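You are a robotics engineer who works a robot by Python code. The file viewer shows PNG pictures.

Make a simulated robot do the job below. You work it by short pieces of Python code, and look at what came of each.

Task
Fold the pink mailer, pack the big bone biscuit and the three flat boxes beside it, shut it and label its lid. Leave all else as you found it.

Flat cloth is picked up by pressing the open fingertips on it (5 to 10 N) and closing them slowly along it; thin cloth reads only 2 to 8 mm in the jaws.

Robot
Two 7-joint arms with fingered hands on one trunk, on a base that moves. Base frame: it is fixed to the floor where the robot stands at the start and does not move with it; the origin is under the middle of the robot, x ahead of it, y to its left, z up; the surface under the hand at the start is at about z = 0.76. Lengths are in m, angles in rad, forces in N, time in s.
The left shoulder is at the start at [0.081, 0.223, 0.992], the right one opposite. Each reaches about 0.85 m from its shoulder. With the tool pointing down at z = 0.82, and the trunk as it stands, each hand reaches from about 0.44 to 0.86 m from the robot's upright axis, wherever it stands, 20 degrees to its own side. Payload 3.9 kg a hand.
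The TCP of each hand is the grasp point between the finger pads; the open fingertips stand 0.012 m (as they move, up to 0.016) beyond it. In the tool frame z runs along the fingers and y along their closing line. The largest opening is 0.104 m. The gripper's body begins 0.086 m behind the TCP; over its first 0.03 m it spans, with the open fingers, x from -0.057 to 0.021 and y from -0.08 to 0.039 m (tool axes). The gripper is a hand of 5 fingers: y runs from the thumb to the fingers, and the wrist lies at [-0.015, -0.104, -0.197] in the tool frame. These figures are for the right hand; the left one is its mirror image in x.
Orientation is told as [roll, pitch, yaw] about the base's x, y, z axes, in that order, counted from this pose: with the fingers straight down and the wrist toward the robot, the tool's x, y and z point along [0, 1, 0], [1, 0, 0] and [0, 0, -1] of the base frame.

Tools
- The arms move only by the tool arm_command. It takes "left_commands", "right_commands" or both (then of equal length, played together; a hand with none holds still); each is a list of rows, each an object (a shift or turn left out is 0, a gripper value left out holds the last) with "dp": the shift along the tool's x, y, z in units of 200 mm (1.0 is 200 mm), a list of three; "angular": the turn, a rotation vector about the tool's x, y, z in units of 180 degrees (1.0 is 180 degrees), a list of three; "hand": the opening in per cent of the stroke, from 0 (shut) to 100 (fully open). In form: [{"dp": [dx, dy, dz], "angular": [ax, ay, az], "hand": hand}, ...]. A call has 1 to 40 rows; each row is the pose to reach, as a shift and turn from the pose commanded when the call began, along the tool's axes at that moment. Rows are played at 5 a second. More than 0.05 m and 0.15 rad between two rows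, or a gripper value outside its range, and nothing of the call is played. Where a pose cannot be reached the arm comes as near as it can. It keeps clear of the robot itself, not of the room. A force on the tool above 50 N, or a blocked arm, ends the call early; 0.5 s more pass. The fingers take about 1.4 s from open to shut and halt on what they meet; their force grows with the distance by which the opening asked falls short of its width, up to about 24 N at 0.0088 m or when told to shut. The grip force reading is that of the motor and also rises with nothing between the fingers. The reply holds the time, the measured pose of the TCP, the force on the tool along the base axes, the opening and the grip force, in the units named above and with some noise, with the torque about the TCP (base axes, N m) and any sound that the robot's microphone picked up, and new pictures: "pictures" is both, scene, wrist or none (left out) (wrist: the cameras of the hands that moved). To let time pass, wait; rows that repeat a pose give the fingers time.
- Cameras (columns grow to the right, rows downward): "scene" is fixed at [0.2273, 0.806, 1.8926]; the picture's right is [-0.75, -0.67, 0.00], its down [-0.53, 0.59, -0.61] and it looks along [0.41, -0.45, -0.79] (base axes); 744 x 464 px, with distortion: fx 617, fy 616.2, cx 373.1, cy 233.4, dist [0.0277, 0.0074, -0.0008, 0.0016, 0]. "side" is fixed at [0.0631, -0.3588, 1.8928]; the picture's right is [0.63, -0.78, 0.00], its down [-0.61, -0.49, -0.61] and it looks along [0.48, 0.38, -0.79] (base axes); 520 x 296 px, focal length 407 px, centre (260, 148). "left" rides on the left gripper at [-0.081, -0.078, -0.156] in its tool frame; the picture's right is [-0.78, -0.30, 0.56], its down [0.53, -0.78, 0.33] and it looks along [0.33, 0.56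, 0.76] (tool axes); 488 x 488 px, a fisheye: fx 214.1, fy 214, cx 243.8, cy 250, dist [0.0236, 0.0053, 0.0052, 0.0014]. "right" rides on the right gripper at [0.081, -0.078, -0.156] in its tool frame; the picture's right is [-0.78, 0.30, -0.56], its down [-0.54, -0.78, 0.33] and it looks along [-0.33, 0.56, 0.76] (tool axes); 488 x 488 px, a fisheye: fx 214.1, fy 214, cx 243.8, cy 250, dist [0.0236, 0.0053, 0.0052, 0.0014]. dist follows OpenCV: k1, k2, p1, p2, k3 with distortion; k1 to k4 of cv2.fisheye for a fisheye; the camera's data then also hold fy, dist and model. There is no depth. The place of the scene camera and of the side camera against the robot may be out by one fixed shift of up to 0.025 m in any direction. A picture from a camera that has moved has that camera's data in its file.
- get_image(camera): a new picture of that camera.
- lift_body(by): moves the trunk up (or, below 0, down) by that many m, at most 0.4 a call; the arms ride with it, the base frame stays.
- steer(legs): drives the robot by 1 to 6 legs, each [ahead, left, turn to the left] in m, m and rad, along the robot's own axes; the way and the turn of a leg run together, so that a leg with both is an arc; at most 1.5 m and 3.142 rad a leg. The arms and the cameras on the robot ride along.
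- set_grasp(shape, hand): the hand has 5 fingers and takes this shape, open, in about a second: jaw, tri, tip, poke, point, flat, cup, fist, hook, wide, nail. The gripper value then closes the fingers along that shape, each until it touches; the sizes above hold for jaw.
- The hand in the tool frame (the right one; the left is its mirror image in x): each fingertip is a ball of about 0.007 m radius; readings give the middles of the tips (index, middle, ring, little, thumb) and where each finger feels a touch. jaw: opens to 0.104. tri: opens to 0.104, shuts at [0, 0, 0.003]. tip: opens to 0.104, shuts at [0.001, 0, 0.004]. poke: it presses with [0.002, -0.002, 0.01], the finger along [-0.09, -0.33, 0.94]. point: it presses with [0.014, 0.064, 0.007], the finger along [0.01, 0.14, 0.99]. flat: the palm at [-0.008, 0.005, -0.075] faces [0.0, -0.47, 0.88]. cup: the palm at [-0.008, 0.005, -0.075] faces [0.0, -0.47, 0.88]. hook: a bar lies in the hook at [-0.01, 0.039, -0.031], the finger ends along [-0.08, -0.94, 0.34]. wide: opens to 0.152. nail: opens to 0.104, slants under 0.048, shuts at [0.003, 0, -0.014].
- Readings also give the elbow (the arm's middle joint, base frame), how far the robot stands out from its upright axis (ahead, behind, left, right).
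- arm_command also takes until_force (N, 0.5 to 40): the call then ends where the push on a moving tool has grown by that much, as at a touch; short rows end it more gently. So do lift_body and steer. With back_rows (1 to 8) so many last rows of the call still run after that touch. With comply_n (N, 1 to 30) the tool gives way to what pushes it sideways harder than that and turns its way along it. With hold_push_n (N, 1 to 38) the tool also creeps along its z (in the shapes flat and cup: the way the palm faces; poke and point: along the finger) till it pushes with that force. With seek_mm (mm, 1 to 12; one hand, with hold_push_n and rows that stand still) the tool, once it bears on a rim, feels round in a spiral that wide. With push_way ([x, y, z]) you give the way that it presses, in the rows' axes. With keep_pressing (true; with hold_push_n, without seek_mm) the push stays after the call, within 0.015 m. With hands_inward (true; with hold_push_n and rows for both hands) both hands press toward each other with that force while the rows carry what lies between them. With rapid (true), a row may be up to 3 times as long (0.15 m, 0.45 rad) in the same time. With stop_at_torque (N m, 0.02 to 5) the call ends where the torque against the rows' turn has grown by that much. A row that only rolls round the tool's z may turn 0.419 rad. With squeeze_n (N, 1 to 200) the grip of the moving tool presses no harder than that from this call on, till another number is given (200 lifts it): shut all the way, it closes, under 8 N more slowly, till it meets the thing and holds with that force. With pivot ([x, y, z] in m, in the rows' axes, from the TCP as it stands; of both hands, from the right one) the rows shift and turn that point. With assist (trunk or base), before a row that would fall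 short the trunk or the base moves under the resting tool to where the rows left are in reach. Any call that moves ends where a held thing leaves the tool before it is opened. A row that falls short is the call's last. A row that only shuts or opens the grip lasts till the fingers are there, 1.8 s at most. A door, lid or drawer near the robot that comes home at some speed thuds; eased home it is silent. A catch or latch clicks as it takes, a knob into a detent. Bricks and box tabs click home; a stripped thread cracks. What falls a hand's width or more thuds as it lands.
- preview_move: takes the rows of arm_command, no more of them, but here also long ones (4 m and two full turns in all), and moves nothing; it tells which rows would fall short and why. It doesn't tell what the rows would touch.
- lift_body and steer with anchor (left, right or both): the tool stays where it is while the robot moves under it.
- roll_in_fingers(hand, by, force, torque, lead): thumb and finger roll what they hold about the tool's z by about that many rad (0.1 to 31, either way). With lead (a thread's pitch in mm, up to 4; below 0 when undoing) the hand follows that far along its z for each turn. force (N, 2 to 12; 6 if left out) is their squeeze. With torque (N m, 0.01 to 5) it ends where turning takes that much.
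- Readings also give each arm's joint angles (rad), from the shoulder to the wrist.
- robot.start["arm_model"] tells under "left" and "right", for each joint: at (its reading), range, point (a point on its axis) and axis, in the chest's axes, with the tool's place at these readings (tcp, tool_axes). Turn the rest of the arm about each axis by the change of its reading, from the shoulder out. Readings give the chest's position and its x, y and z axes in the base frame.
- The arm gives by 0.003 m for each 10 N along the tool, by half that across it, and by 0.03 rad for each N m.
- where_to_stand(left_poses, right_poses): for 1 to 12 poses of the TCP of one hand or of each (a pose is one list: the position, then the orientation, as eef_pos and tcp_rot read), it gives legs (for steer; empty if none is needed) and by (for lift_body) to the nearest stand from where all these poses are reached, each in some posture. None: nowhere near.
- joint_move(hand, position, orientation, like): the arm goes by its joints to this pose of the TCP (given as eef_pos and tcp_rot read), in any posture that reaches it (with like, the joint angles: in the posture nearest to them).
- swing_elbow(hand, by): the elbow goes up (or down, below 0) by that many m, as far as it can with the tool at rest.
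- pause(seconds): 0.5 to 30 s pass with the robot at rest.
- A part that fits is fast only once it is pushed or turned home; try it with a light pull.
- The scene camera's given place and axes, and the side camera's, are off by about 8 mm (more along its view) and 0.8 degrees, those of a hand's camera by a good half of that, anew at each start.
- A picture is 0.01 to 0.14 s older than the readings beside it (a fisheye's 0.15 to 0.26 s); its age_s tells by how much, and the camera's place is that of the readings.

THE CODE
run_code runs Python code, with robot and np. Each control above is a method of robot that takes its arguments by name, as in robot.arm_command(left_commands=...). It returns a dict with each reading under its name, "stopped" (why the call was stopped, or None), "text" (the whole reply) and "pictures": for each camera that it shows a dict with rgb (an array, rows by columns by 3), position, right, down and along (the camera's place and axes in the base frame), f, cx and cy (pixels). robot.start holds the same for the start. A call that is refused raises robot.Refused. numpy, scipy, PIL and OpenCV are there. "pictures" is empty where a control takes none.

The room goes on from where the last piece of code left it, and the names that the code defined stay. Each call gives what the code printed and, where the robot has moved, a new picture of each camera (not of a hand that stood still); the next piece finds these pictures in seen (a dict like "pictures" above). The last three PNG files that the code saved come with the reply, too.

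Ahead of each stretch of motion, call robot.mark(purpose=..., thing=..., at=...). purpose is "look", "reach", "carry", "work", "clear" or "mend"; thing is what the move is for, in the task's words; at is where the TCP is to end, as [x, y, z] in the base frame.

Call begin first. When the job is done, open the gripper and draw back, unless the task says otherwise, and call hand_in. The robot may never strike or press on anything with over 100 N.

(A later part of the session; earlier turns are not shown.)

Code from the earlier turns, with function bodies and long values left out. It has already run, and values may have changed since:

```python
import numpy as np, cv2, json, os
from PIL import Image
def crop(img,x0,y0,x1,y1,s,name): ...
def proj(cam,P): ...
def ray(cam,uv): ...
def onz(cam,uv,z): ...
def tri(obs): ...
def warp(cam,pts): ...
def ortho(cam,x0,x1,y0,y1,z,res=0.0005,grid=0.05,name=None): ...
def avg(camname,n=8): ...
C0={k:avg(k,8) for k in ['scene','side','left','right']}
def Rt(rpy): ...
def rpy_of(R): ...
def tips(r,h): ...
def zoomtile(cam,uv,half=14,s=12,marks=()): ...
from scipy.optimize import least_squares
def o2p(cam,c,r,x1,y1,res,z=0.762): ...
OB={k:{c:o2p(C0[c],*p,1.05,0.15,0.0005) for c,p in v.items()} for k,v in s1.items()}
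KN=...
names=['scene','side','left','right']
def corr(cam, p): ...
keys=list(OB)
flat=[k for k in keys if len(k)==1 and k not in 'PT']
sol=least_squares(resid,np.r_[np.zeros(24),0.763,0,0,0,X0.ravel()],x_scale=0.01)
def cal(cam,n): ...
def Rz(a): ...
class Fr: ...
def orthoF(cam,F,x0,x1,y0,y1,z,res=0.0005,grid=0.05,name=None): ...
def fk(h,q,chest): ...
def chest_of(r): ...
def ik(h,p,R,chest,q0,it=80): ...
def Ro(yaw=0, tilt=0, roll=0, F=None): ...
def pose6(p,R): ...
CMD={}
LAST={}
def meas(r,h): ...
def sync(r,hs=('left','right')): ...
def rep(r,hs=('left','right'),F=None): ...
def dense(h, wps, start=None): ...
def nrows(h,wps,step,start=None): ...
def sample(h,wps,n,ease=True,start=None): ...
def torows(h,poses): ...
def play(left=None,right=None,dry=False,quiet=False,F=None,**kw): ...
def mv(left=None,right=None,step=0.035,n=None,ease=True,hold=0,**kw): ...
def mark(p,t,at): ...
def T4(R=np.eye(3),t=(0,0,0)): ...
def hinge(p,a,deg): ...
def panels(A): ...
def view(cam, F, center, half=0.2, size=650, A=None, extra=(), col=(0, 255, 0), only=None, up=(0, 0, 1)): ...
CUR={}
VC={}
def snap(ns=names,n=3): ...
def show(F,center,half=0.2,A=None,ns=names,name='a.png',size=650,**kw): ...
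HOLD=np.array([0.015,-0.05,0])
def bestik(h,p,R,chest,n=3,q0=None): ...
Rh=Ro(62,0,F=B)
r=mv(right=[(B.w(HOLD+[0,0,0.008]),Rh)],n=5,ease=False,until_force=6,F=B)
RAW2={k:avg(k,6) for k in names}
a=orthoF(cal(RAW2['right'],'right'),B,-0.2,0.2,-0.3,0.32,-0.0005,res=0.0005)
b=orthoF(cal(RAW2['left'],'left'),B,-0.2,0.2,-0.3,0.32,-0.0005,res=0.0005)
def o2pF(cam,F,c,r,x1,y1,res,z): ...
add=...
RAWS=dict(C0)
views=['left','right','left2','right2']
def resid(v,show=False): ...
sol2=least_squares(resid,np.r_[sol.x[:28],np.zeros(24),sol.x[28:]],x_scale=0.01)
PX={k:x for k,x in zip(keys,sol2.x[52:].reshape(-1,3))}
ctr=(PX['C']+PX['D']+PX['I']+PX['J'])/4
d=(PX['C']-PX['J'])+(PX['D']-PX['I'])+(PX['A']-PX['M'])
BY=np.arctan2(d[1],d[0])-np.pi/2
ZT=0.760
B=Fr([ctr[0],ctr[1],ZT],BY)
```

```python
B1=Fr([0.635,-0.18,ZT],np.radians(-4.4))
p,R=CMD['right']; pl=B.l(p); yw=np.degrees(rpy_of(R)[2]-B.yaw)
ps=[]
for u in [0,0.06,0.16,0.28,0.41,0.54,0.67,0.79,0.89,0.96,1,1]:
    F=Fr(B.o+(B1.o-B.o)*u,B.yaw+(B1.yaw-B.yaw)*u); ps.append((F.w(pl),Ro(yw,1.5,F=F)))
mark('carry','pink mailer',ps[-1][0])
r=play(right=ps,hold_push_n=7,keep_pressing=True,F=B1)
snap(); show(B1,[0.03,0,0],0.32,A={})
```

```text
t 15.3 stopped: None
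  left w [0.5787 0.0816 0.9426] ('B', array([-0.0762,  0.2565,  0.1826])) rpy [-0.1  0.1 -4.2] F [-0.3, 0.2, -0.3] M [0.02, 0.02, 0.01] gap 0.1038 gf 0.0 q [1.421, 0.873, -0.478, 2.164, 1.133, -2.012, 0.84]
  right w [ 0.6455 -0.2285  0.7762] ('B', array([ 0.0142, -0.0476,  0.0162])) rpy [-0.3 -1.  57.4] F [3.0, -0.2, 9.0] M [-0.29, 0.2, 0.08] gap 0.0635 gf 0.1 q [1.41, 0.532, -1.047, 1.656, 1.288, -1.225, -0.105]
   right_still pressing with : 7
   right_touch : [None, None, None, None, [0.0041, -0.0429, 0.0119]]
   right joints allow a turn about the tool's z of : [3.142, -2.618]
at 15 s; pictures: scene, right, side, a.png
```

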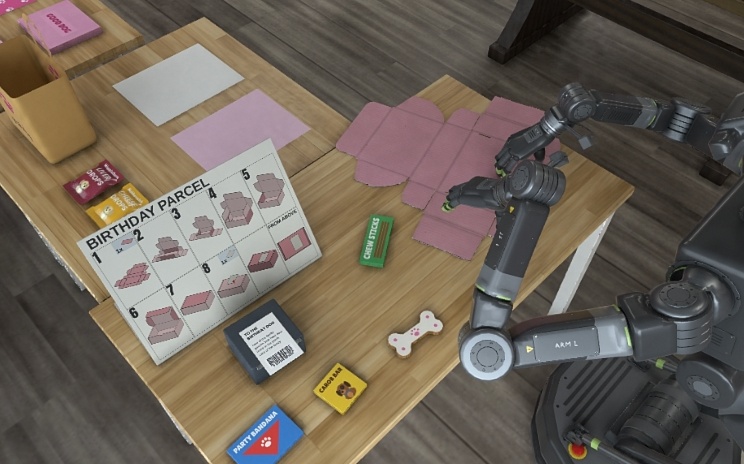

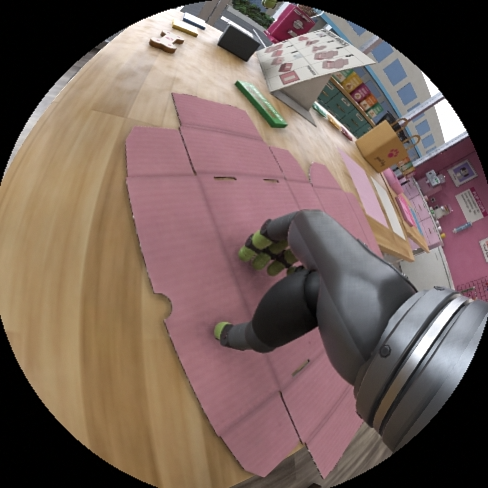

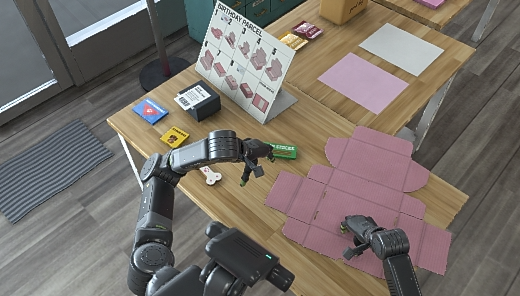

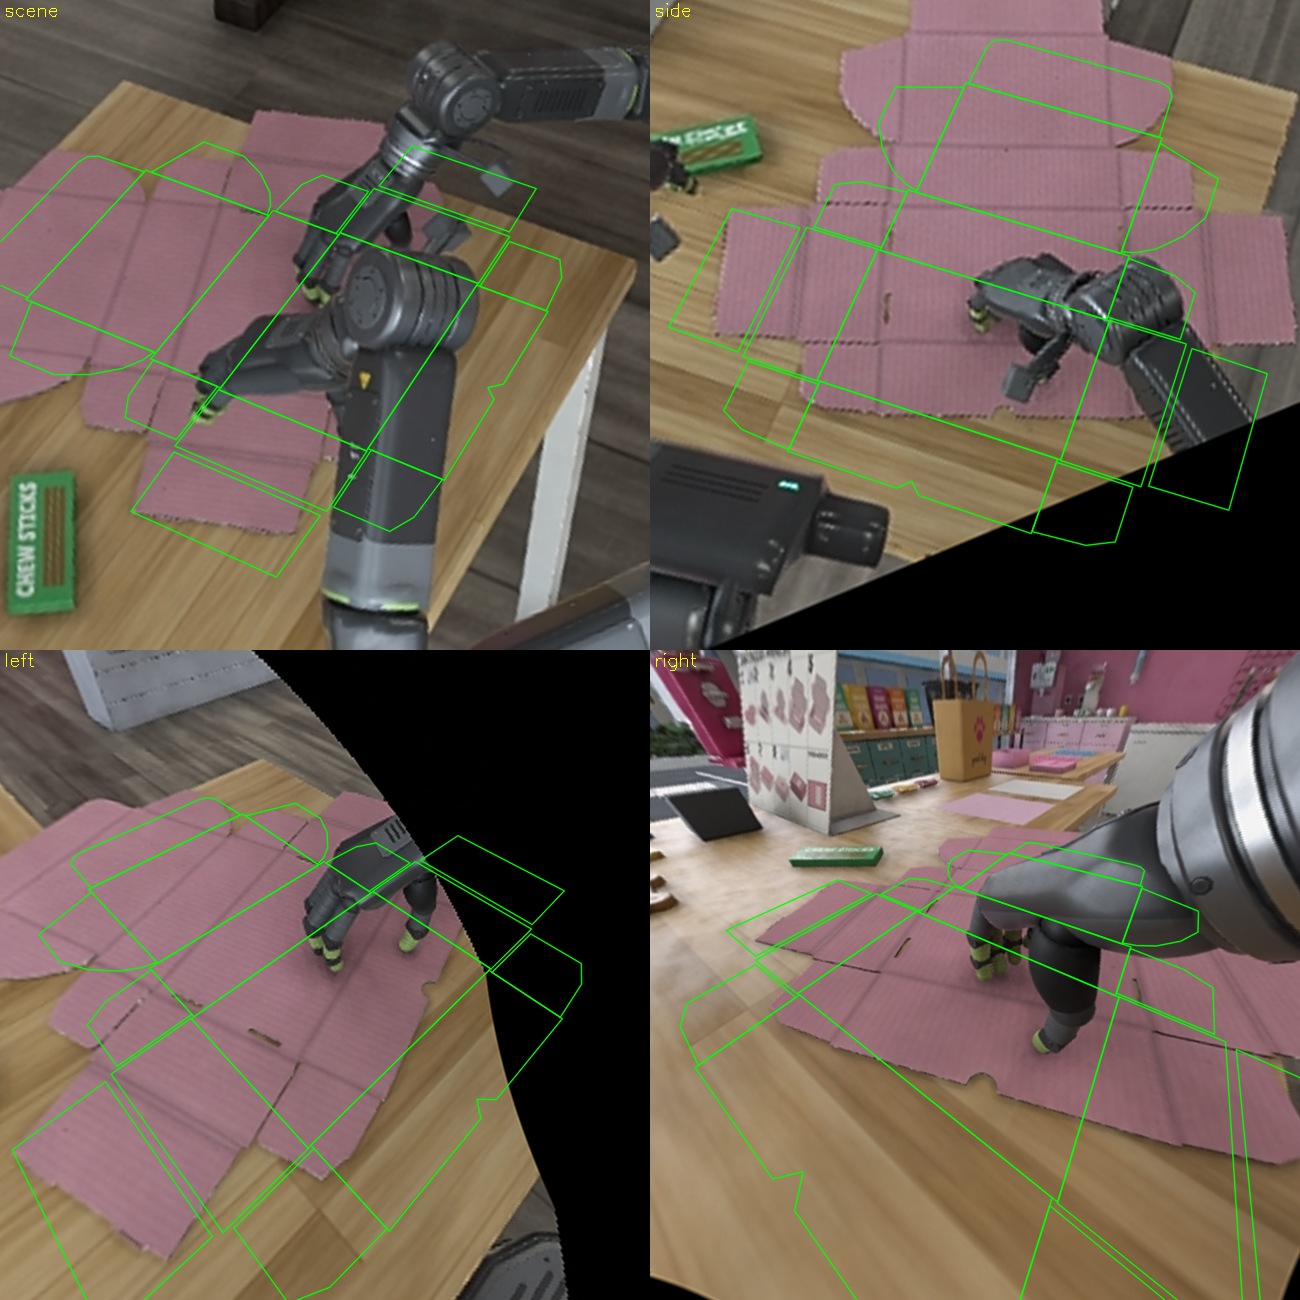

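```python
show(B,[0.03,0,0],0.32,A={})
print(B.l(tips(LAST['r'],'right')))
crop(CUR['right']['rgb'],190,200,330,380,7,'b.png')
im,_=view(CUR['left'],B,[-0.08,0,0.04],0.1,900); Image.fromarray(im).save('c.png')
```

```text
[[-0.0641  0.0195  0.0131]
 [-0.0519  0.0072  0.0136]
 [-0.0409 -0.0038  0.0169]
 [-0.029  -0.0152  0.029 ]
 [-0.1158 -0.0376  0.0128]]
at 15 s; pictures: a.png, b.png, c.png
```

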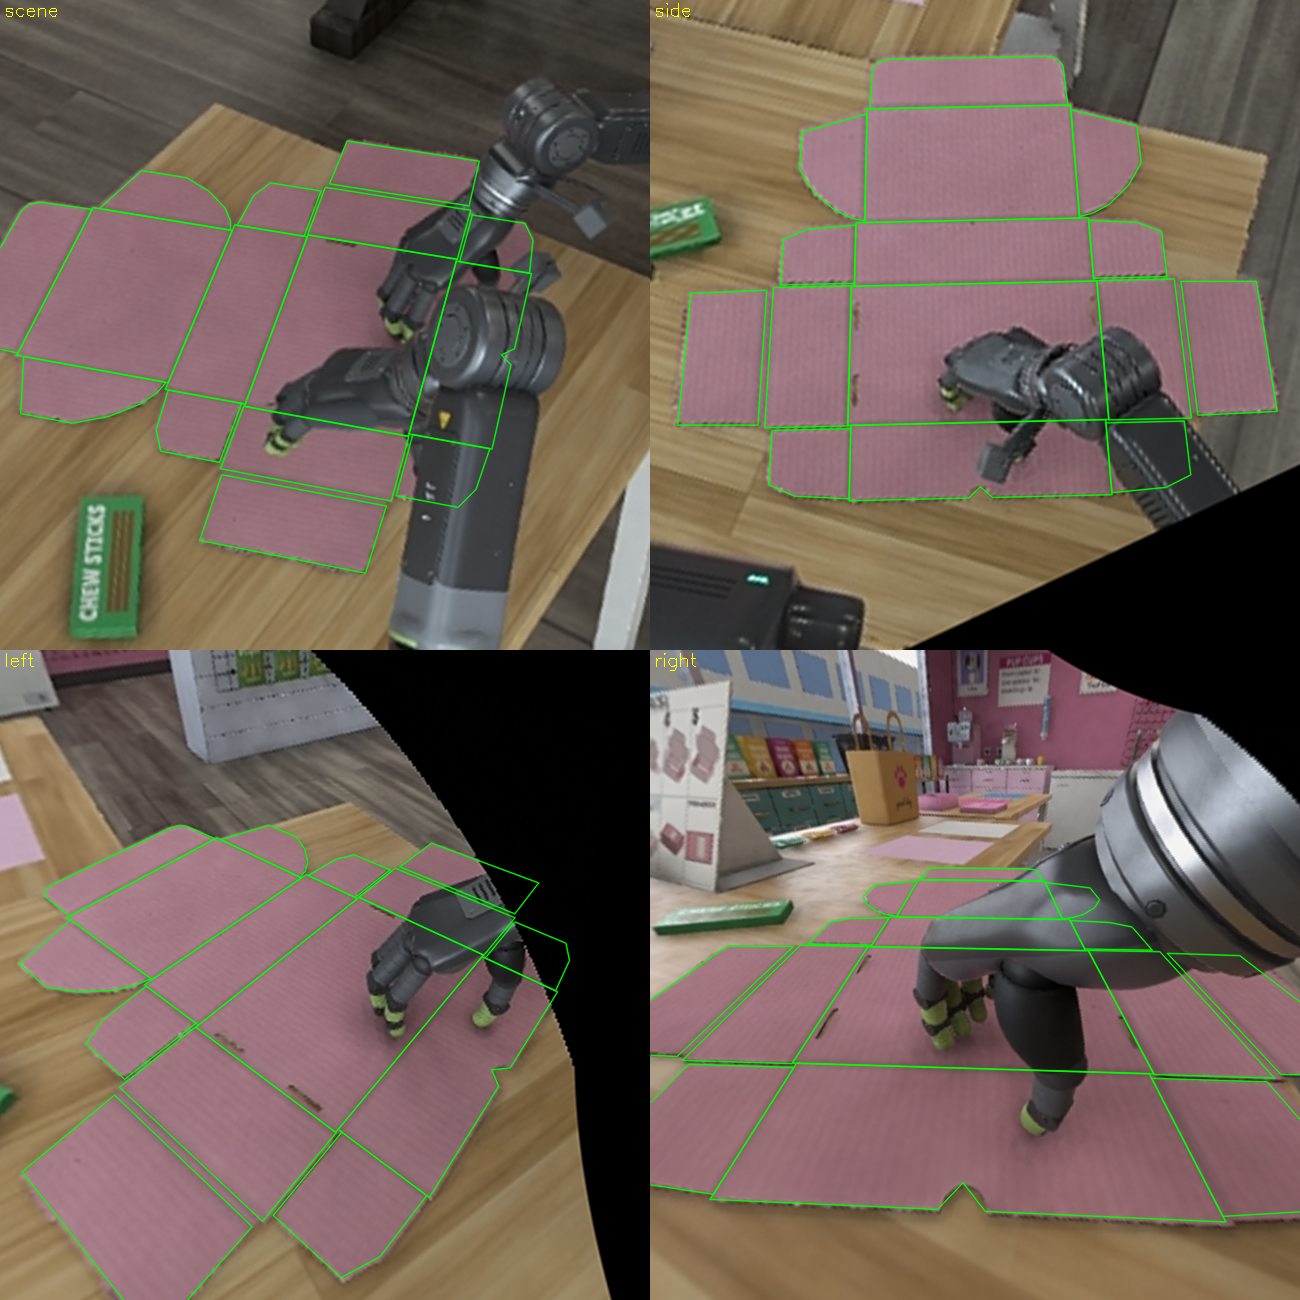

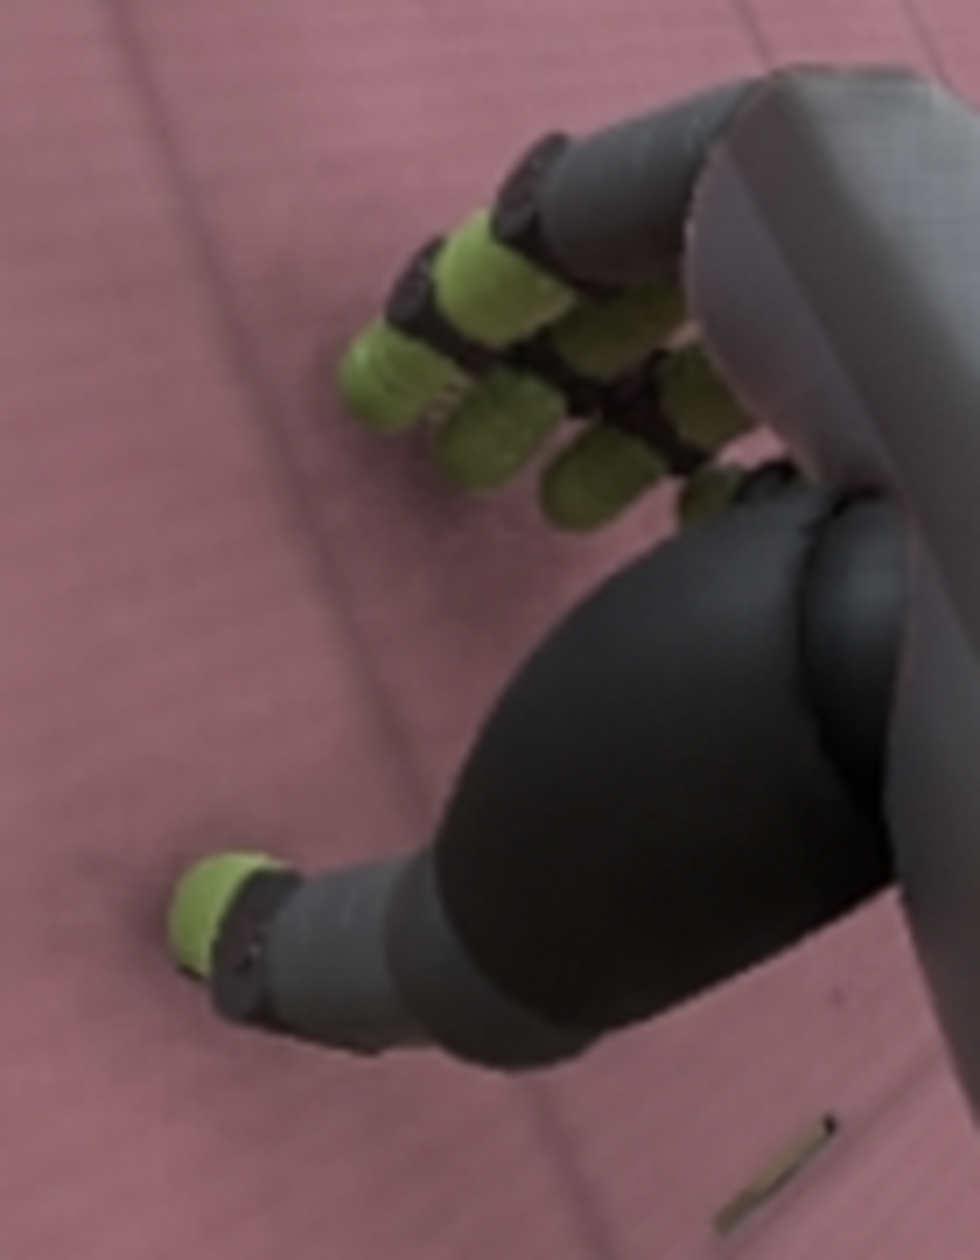

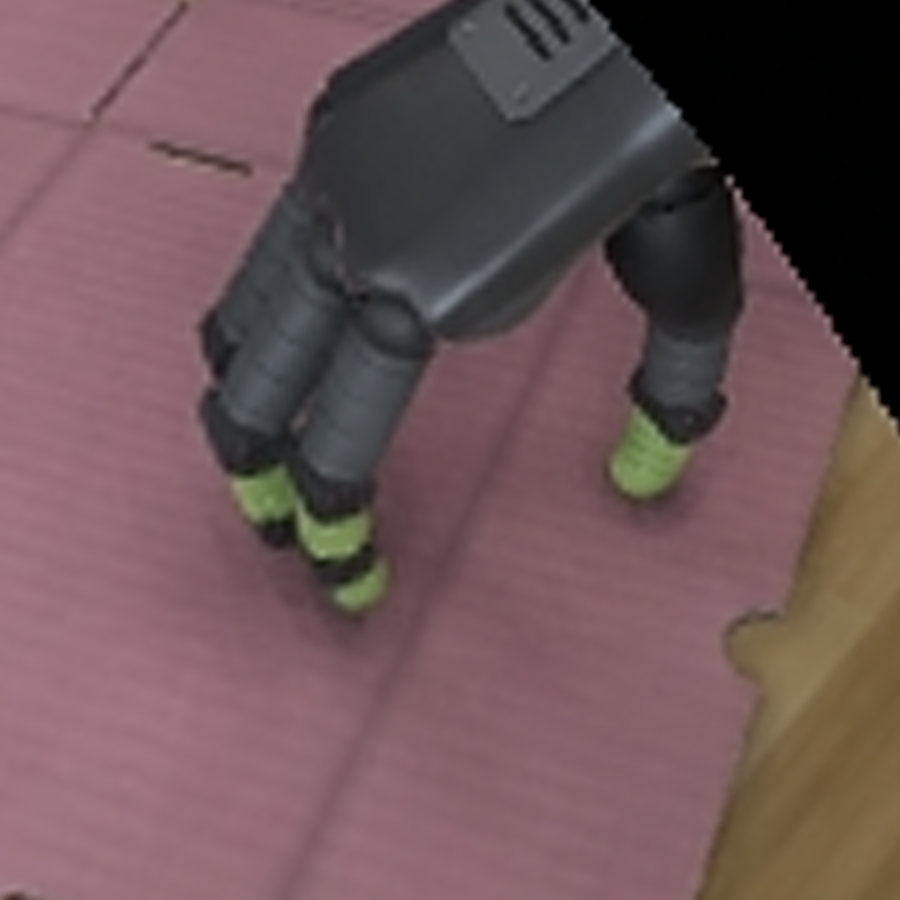

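```python
ch=chest_of(LAST['r'])
for yw in (0,-15,-30):
    print(yw,[bestik('left',B.w(p),Ro(yw,t,F=B),ch)[:3:2] for p,t in (([-0.145,0.07,0.01],8),([-0.03,0.07,0.05],8),([-0.145,0.07,0.01],30))])
print(bestik('right',B.w([0.02,-0.085,0.015]),Ro(55,0,F=B),ch)[:3])
HOLD=np.array([0.02,-0.085,0]); Rh=Ro(55,0,F=B)
Lw=[(B.w([-0.13,0.15,0.12]),Ro(-14,4,F=B),42),(B.w([-0.15,0.07,0.04]),Ro(-10,8,F=B),42)]
p,R=CMD['right']
Rw=[(p+[0.005,0,0.015],R,25),(B.w(HOLD+[-0.01,0.005,0.035]),Rh,25),(B.w(HOLD+[0,0,0.021]),Rh,25)]
mv(left=Lw,right=Rw,dry=True)
```

```text
0 [(np.float64(1.900368573453178e-16), np.float64(0.35366477346898373)), (np.float64(2.87646778889106e-16), np.float64(0.4123184291371691)), (np.float64(1.7581019604683253e-16), np.float64(0.21690442535126728))]
-15 [(np.float64(4.868057478151394e-16), np.float64(0.38838984951940847)), (np.float64(1.9705881734303695e-16), np.float64(0.4916925126135341)), (np.float64(1.7117677464984875e-16), np.float64(0.2994246295479299))]
-30 [(np.float64(1.1067104763400734e-16), np.float64(0.3523825879152964)), (np.float64(2.4156148497060305e-16), np.float64(0.6156652828580704)), (np.float64(3.0680959898173235e-16), np.float64(0.2131632911971968))]
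(np.float64(3.6361925175070004e-16), array([ 1.603 ,  0.2454, -1.023 ,  0.7479,  1.561 , -1.3198, -0.9065]), np.float64(0.6468506799345566))
PREVIEW 10 rows: every row is in reach
left fingertips at the last pose, as now bent (base frame): [[0.622, -0.166, 0.806], [0.622, -0.149, 0.805], [0.621, -0.132, 0.809], [0.614, -0.118, 0.828], [0.506, -0.169, 0.791]]
right fingertips at the last pose, as now bent (base frame): [[0.776, -0.235, 0.771], [0.791, -0.241, 0.771], [0.807, -0.246, 0.775], [0.822, -0.249, 0.787], [0.754, -0.308, 0.771]]
at 15 s; pictures: scene, side
```

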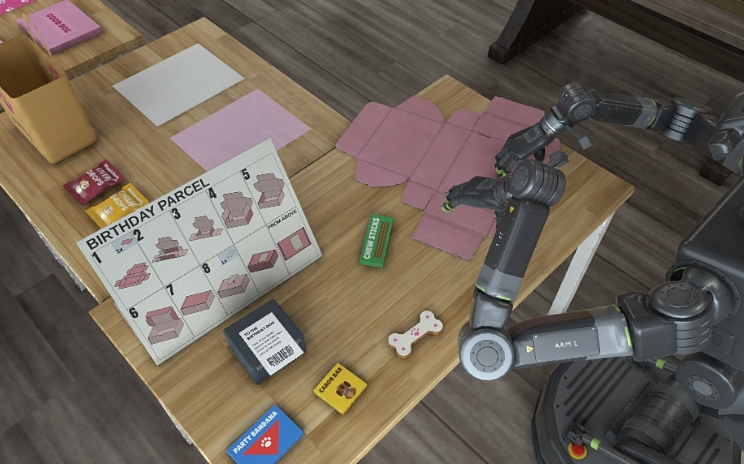

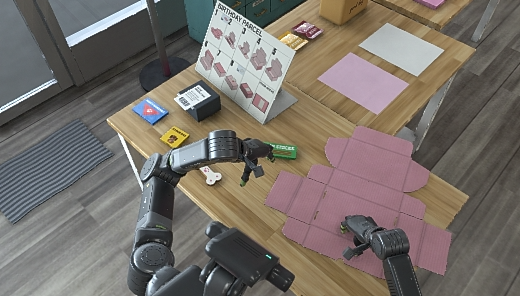

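```python
mark('reach','pink mailer',Lw[-1][0])
r=robot.set_grasp(shape='nail',hand='left'); print(r['left_fingertips'])
r=mv(left=Lw,right=Rw,F=B); print(r['left_fingertips'],r['right_fingertips'])
r=play(right=[(B.w(HOLD+[0,0,0.016]),Rh)]*3,hold_push_n=9,keep_pressing=True,F=B)
snap(); print(B.l(tips(r,'left')))
show(B,[-0.14,0.07,0.04],{'scene':0.15,'side':0.15,'left':0.06,'right':0.06})
```

```text
[[-0.0003, 0.0578, 0.002], [0.0093, -0.004, -0.0416], [0.0248, -0.0067, -0.0518], [0.0359, -0.0091, -0.0568], [-0.0005, -0.0589, 0.0025]]
t 19.7 stopped: None
  left w [ 0.5628 -0.1633  0.8021] ('B', array([-0.152 ,  0.0727,  0.0421])) rpy [-0.1 -7.9  4. ] F [-0.7, 0.1, -0.7] M [-0.02, 0.02, -0.01] gap 0.0439 gf 0.0 q [1.855, 0.328, -1.634, 2.128, 0.827, -1.787, 1.883]
  right w [ 0.767  -0.2719  0.7754] ('B', array([ 0.0191, -0.0829,  0.0154])) rpy [ 0.3 -0.2 69.2] F [-0.9, 0.0, 3.0] M [-0.07, 0.01, -0.06] gap 0.0277 gf 0.0 q [1.588, 0.25, -0.991, 0.778, 1.532, -1.332, -0.883]
   right_touch : [None, None, None, None, [0.0043, -0.025, 0.0117]]
   left joints allow a turn about the tool's z of : [4.538, -1.222]
   right joints allow a turn about the tool's z of : [2.618, -0.175]
[[-0.0011, 0.0295, -0.0142], [0.0087, -0.0037, -0.0467], [0.025, -0.0073, -0.0557], [0.0367, -0.0075, -0.0622], [-0.0011, -0.0302, -0.0149]] [[0.0062, 0.0202, 0.0036], [-0.0108, 0.02, 0.004], [-0.0269, 0.0205, -0.0005], [-0.0428, 0.0219, -0.0124], [0.0005, -0.0222, 0.0024]]
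t 20.8 stopped: None
  left w [ 0.5624 -0.1631  0.8023] ('B', array([-0.1524,  0.073 ,  0.0423])) rpy [-0.1 -7.9  4. ] F [0.2, 0.3, -0.4] M [-0.02, -0.03, 0.03] gap 0.0439 gf 0.0 q [1.855, 0.328, -1.634, 2.126, 0.827, -1.785, 1.881]
  right w [ 0.7681 -0.2728  0.7752] ('B', array([ 0.02  , -0.084 ,  0.0152])) rpy [-0.2  0.3 69.1] F [-3.0, -2.1, 9.4] M [-0.22, 0.2, -0.03] gap 0.0249 gf 0.1 q [1.593, 0.244, -0.995, 0.768, 1.525, -1.332, -0.888]
   left_mean force : [-0.16, 0.12, 0.08]
   right_mean force : [-2.37, -1.04, 7.74]
   right_still pressing with : 9
   right_touch : [None, None, None, None, [0.0049, -0.024, 0.0119]]
   right joints allow a turn about the tool's z of : [2.618, -0.175]
[[-0.1257  0.067   0.0604]
 [-0.1608  0.0834  0.088 ]
 [-0.1626  0.1003  0.0964]
 [-0.1616  0.112   0.1028]
 [-0.184   0.0776  0.0529]]
at 21 s; pictures: scene, right, left, side, a.png
```

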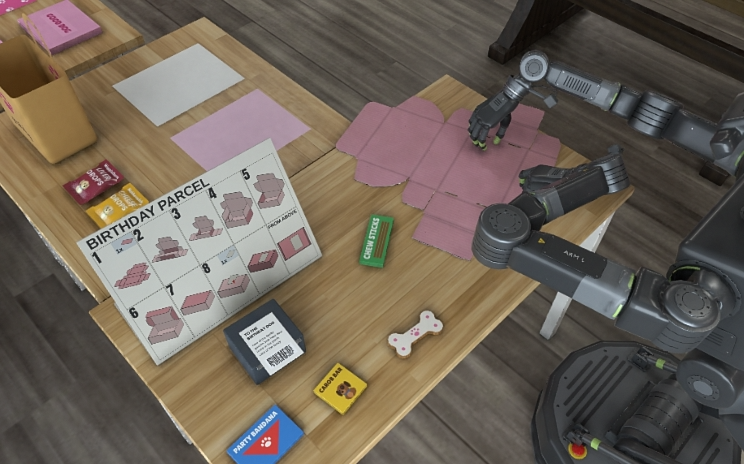

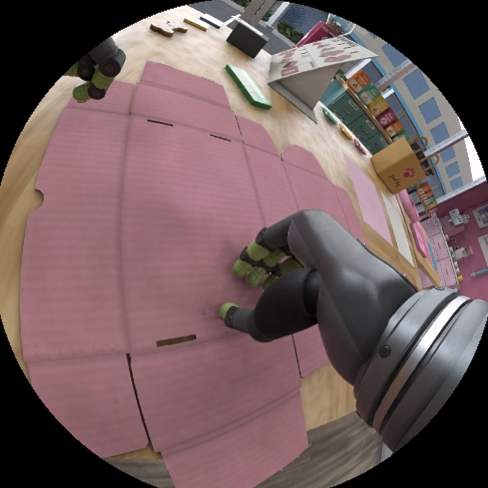

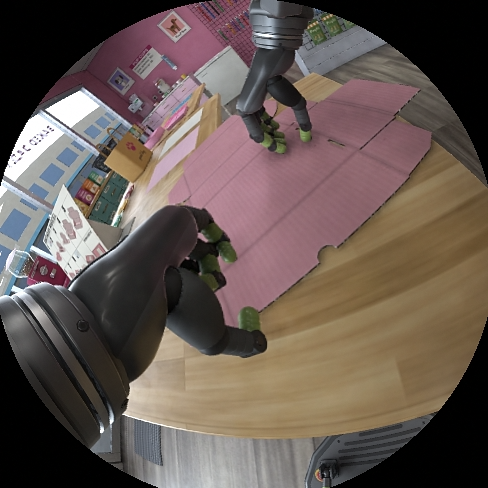

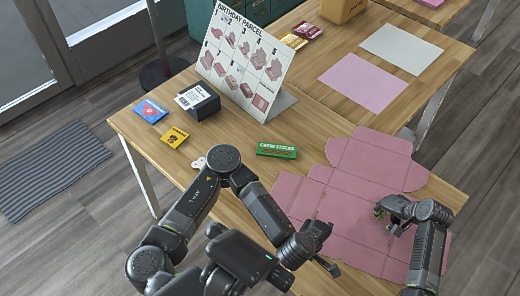

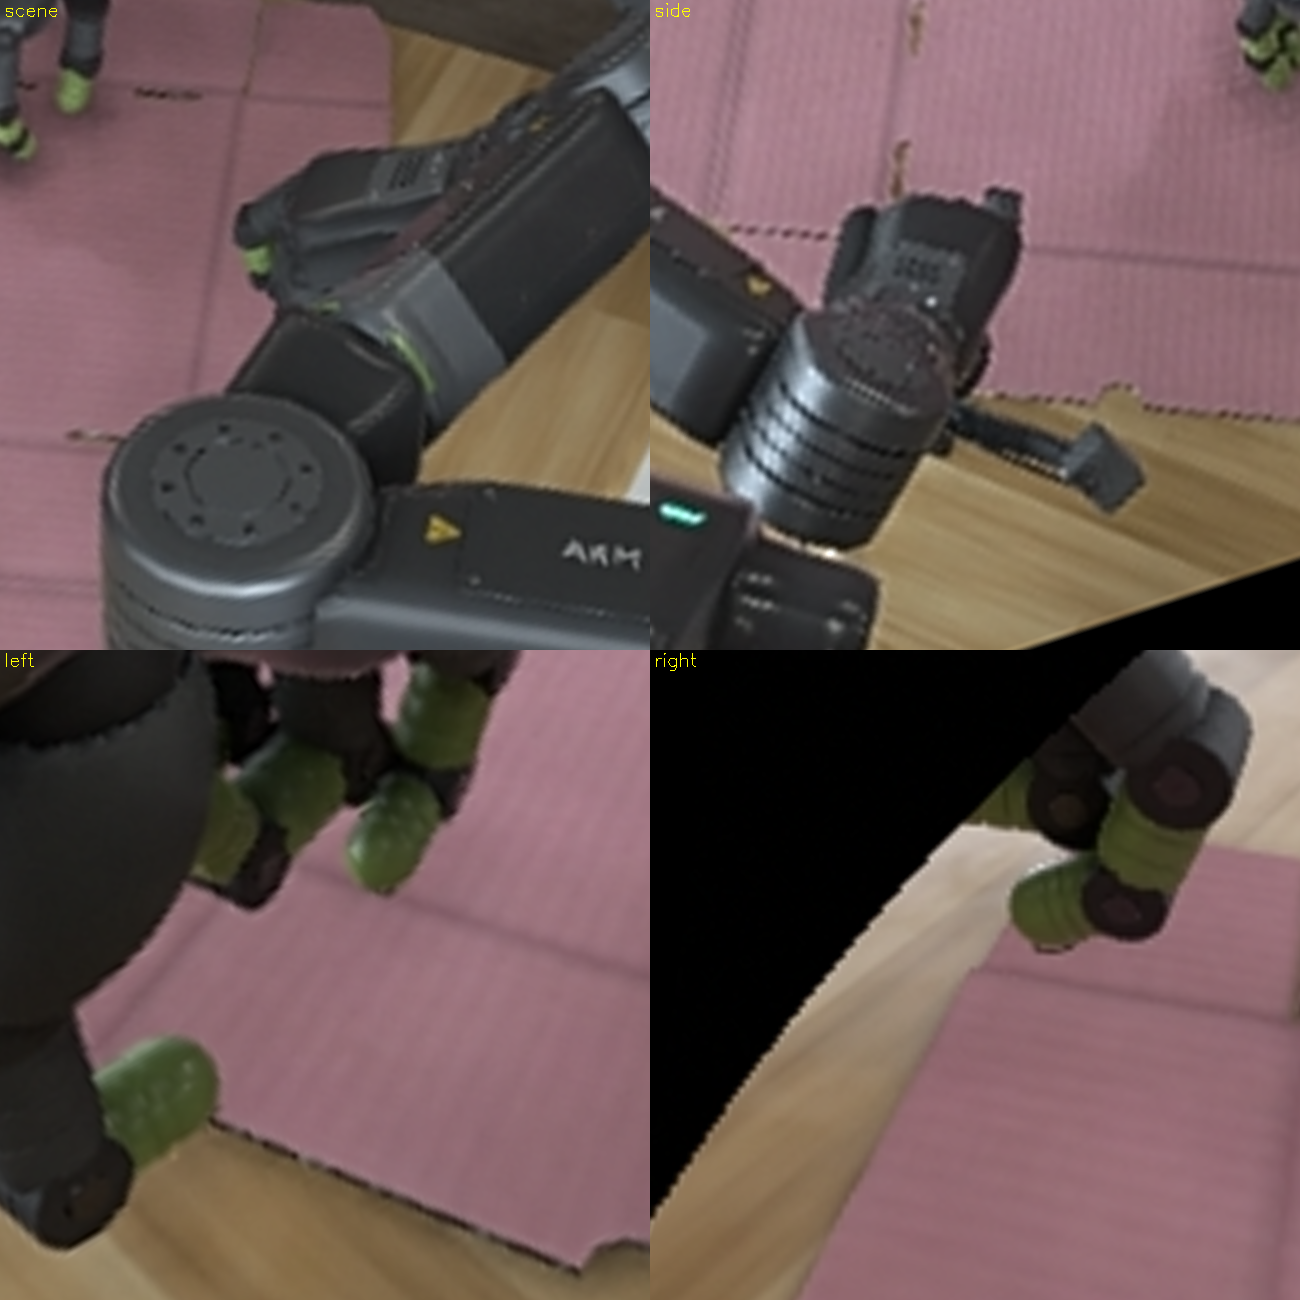

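```python
r=LAST['r']; pL,RL=meas(r,'left')
def onplane(cam,uv,p0,n):
    D=ray(cam,uv); o=np.asarray(cam['position']); return o+D*((p0-o)@n)/(D@n)
for nm,c,uv,xo in (('th IP','left',(78,1203-650),-0.009),('th tip','left',(182,1075-650),-0.001),('ix DIP','right',(1122-650,908-650),-0.008),('ix tip','right',(1040-650,906-650),-0.001),('ix PIP','right',(1178-650,787-650),-0.009),('nail','right',(1035-650,948-650),-0.003)):
    print(nm,RL.T@(onplane(VC[c],uv,pL+RL@[xo,0,0],RL[:,0])-pL))
snap(['right','left'],12)
im,_=view(CUR['right'],B,B.l(tips(r,'left')[0]),0.035,700); im2,_=view(CUR['left'],B,B.l(tips(r,'left')[4]),0.035,700)
Image.fromarray(np.hstack([im,im2])).save('a.png')
```

```text
th IP [-0.009  -0.0518 -0.0239]
th tip [-0.001  -0.0245 -0.0117]
ix DIP [-0.008   0.0456 -0.0194]
ix tip [-0.001   0.0274 -0.0131]
ix PIP [-0.009   0.0559 -0.0416]
nail [-0.003   0.0266 -0.0057]
at 21 s; pictures: a.png
```

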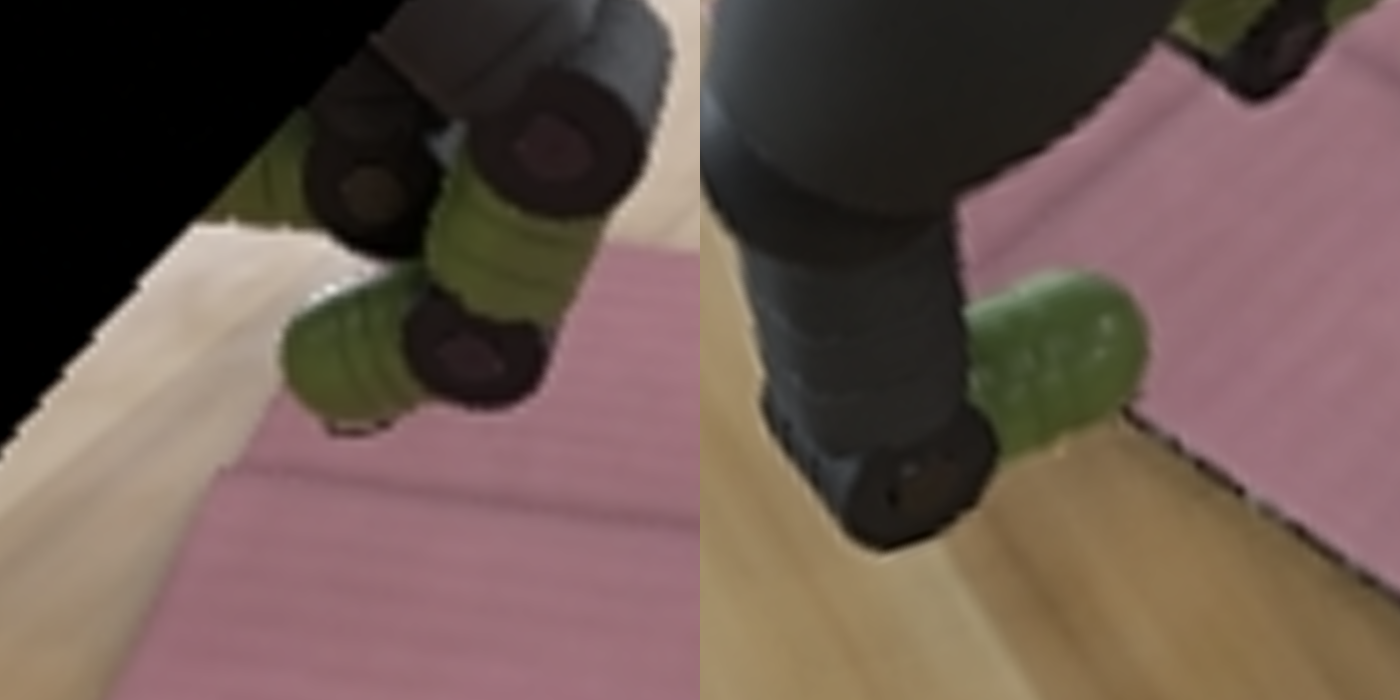

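```python
RLf=Ro(-5,7,F=B)
TH=np.array([-0.0011,-0.0302,-0.0149])
def tcp_for(pB,R,off,F=None): return (F or B).w(pB)-R@off
def touch(r,h,F=None):
    t=r.get(h+'_touch')
    if not t: return None
    p,R=meas(r,h); return [None if x is None else (F or B).l(p+R@np.array(x)).round(4).tolist() for x in t]
mark('reach','pink mailer front wall',tcp_for([-0.165,0.07,0.009],RLf,TH))
r=mv(left=[(tcp_for([-0.172,0.07,0.017],RLf,TH),RLf)],n=3,quiet=True)
r=mv(left=[(tcp_for([-0.172,0.07,0.003],RLf,TH),RLf)],n=5,ease=False,until_force=2,quiet=True); rep(r,('left',),B); print(B.l(tips(r,'left'))[[0,4]],touch(r,'left'))
```

```text
t 23.6 stopped: stopped in row 5 (left hand): the force on the tool changed by as much as was asked; the commanded pose now lies on the row's line, as far along as the tool got
  left w [ 0.5741 -0.1634  0.7577] ('B', array([-0.1411,  0.0698, -0.0023])) rpy [-0.1 -7.1  9.1] F [0.3, -0.4, 0.4] M [0.02, 0.03, -0.01] gap 0.0439 gf 0.1 q [1.784, 0.297, -1.702, 2.047, 0.763, -1.777, 1.957]
   left_touch : [None, None, None, None, [0.0033, -0.0319, -0.0064]]
   right_still pressing with : 9
   right_touch : [[0.0101, 0.0212, 0.0131], None, None, None, [0.0079, -0.0274, 0.0119]]
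   left joints allow a turn about the tool's z of : [4.538, -1.222]
   stopped in row 5 (left hand) : the force on the tool changed by as much as was asked; the commanded pose now lies on the row's line, as far along as the tool got
[[-0.1138  0.0662  0.0154]
 [-0.1719  0.072   0.0093]] [None, None, None, None, [-0.1731, 0.076, 0.0001]]
at 24 s; pictures: scene, left, side
```

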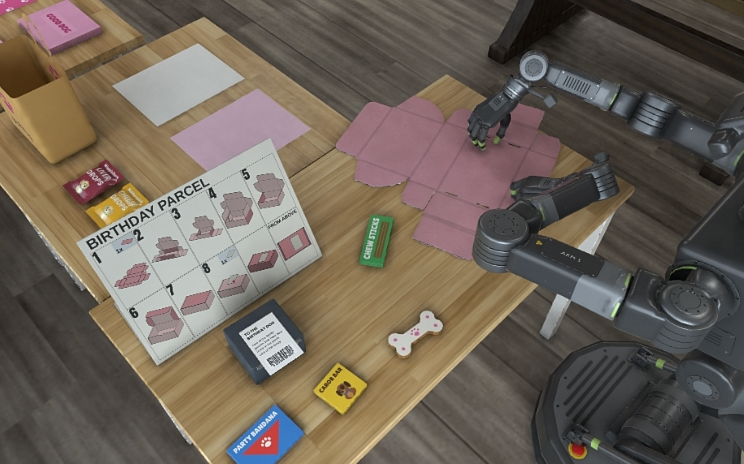

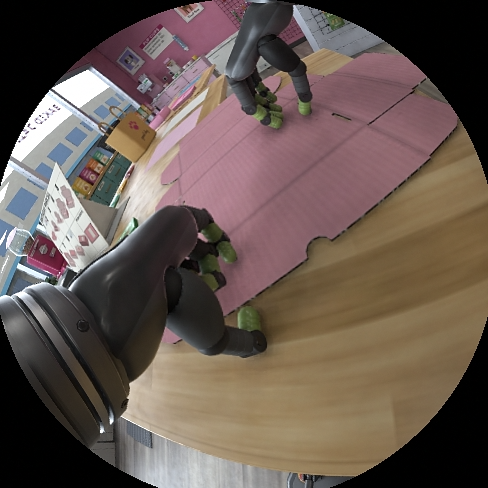

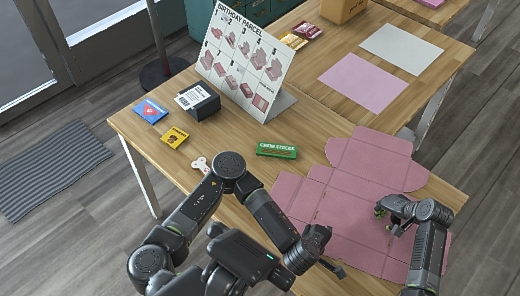

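```python
mark('work','pink mailer front wall',tcp_for([-0.152,0.071,0.0085],RLf,TH))
p0,_=CMD['left']
ps=[(p0+B.R@[d,0,-0.0006],RLf) for d in (0.004,0.008,0.011,0.014,0.017,0.020)]
r=play(left=ps,until_force=4,quiet=True); rep(r,('left',),B); print(B.l(tips(r,'left'))[[0,4]],touch(r,'left'))
snap(['right','left'],4)
c=B.l(tips(r,'left')[4])
im,_=view(CUR['right'],B,c,0.05,700); im2,_=view(CUR['left'],B,c,0.05,700,A={})
Image.fromarray(np.hstack([im,im2])).save('a.png')
```

```text
t 25.2 stopped: stopped in row 6 (left hand): the force on the tool changed by as much as was asked; the commanded pose now lies on the row's line, as far along as the tool got
  left w [ 0.5853 -0.1602  0.7564] ('B', array([-0.1295,  0.0701, -0.0036])) rpy [-0.1 -7.   9.5] F [-0.1, -0.2, 1.5] M [-0.02, -0.01, 0.0] gap 0.0434 gf 0.1 q [1.782, 0.311, -1.696, 2.019, 0.757, -1.756, 1.93]
   left_touch : [None, None, None, None, [0.0021, -0.0319, -0.0069]]
   right_still pressing with : 9
   right_touch : [None, None, None, None, [0.0041, -0.0257, 0.0118]]
   left joints allow a turn about the tool's z of : [4.538, -1.222]
   stopped in row 6 (left hand) : the force on the tool changed by as much as was asked; the commanded pose now lies on the row's line, as far along as the tool got
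[[-0.1021  0.0668  0.0141]
 [-0.1603  0.0721  0.008 ]] [None, None, None, None, [-0.1617, 0.0749, -0.0006]]
at 25 s; pictures: scene, left, side, a.png
```

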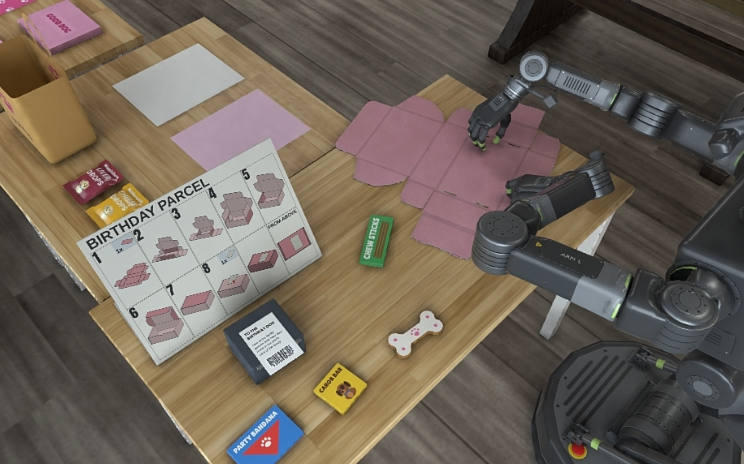

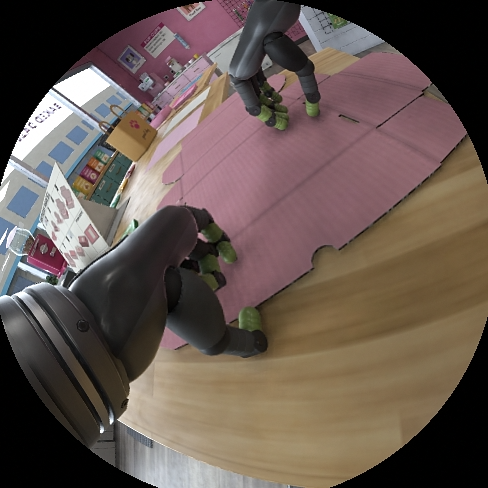

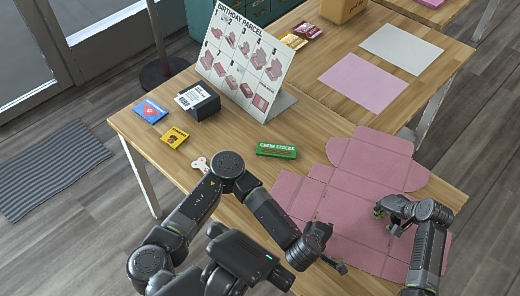

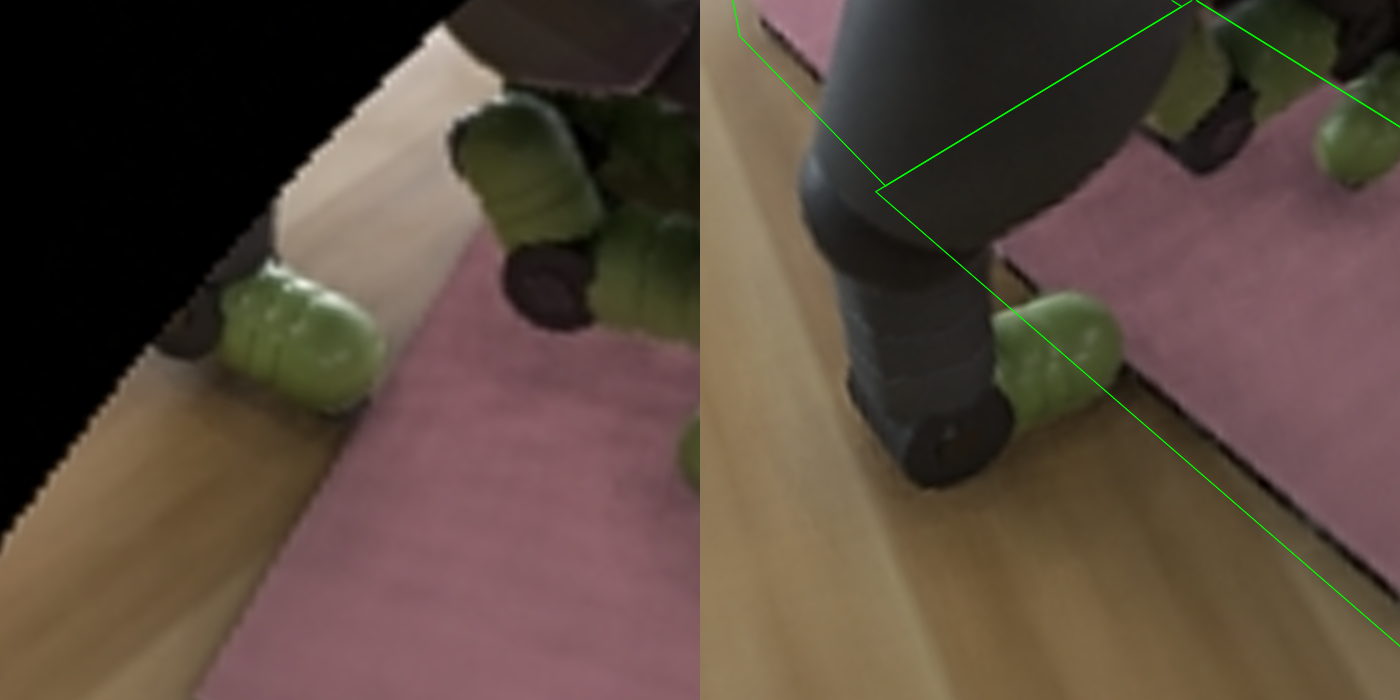

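```python
snap(n=4); show(B,[0.0,0,0],0.3,A={})
orthoF(CUR['left'],B,-0.2,0.2,-0.3,0.22,0.0027,res=0.0005,name='b.png')
orthoF(CUR['right'],B,-0.2,0.2,-0.3,0.32,0.0027,res=0.0005,name='c.png')
```

```text
at 25 s; pictures: a.png, b.png, c.png
```

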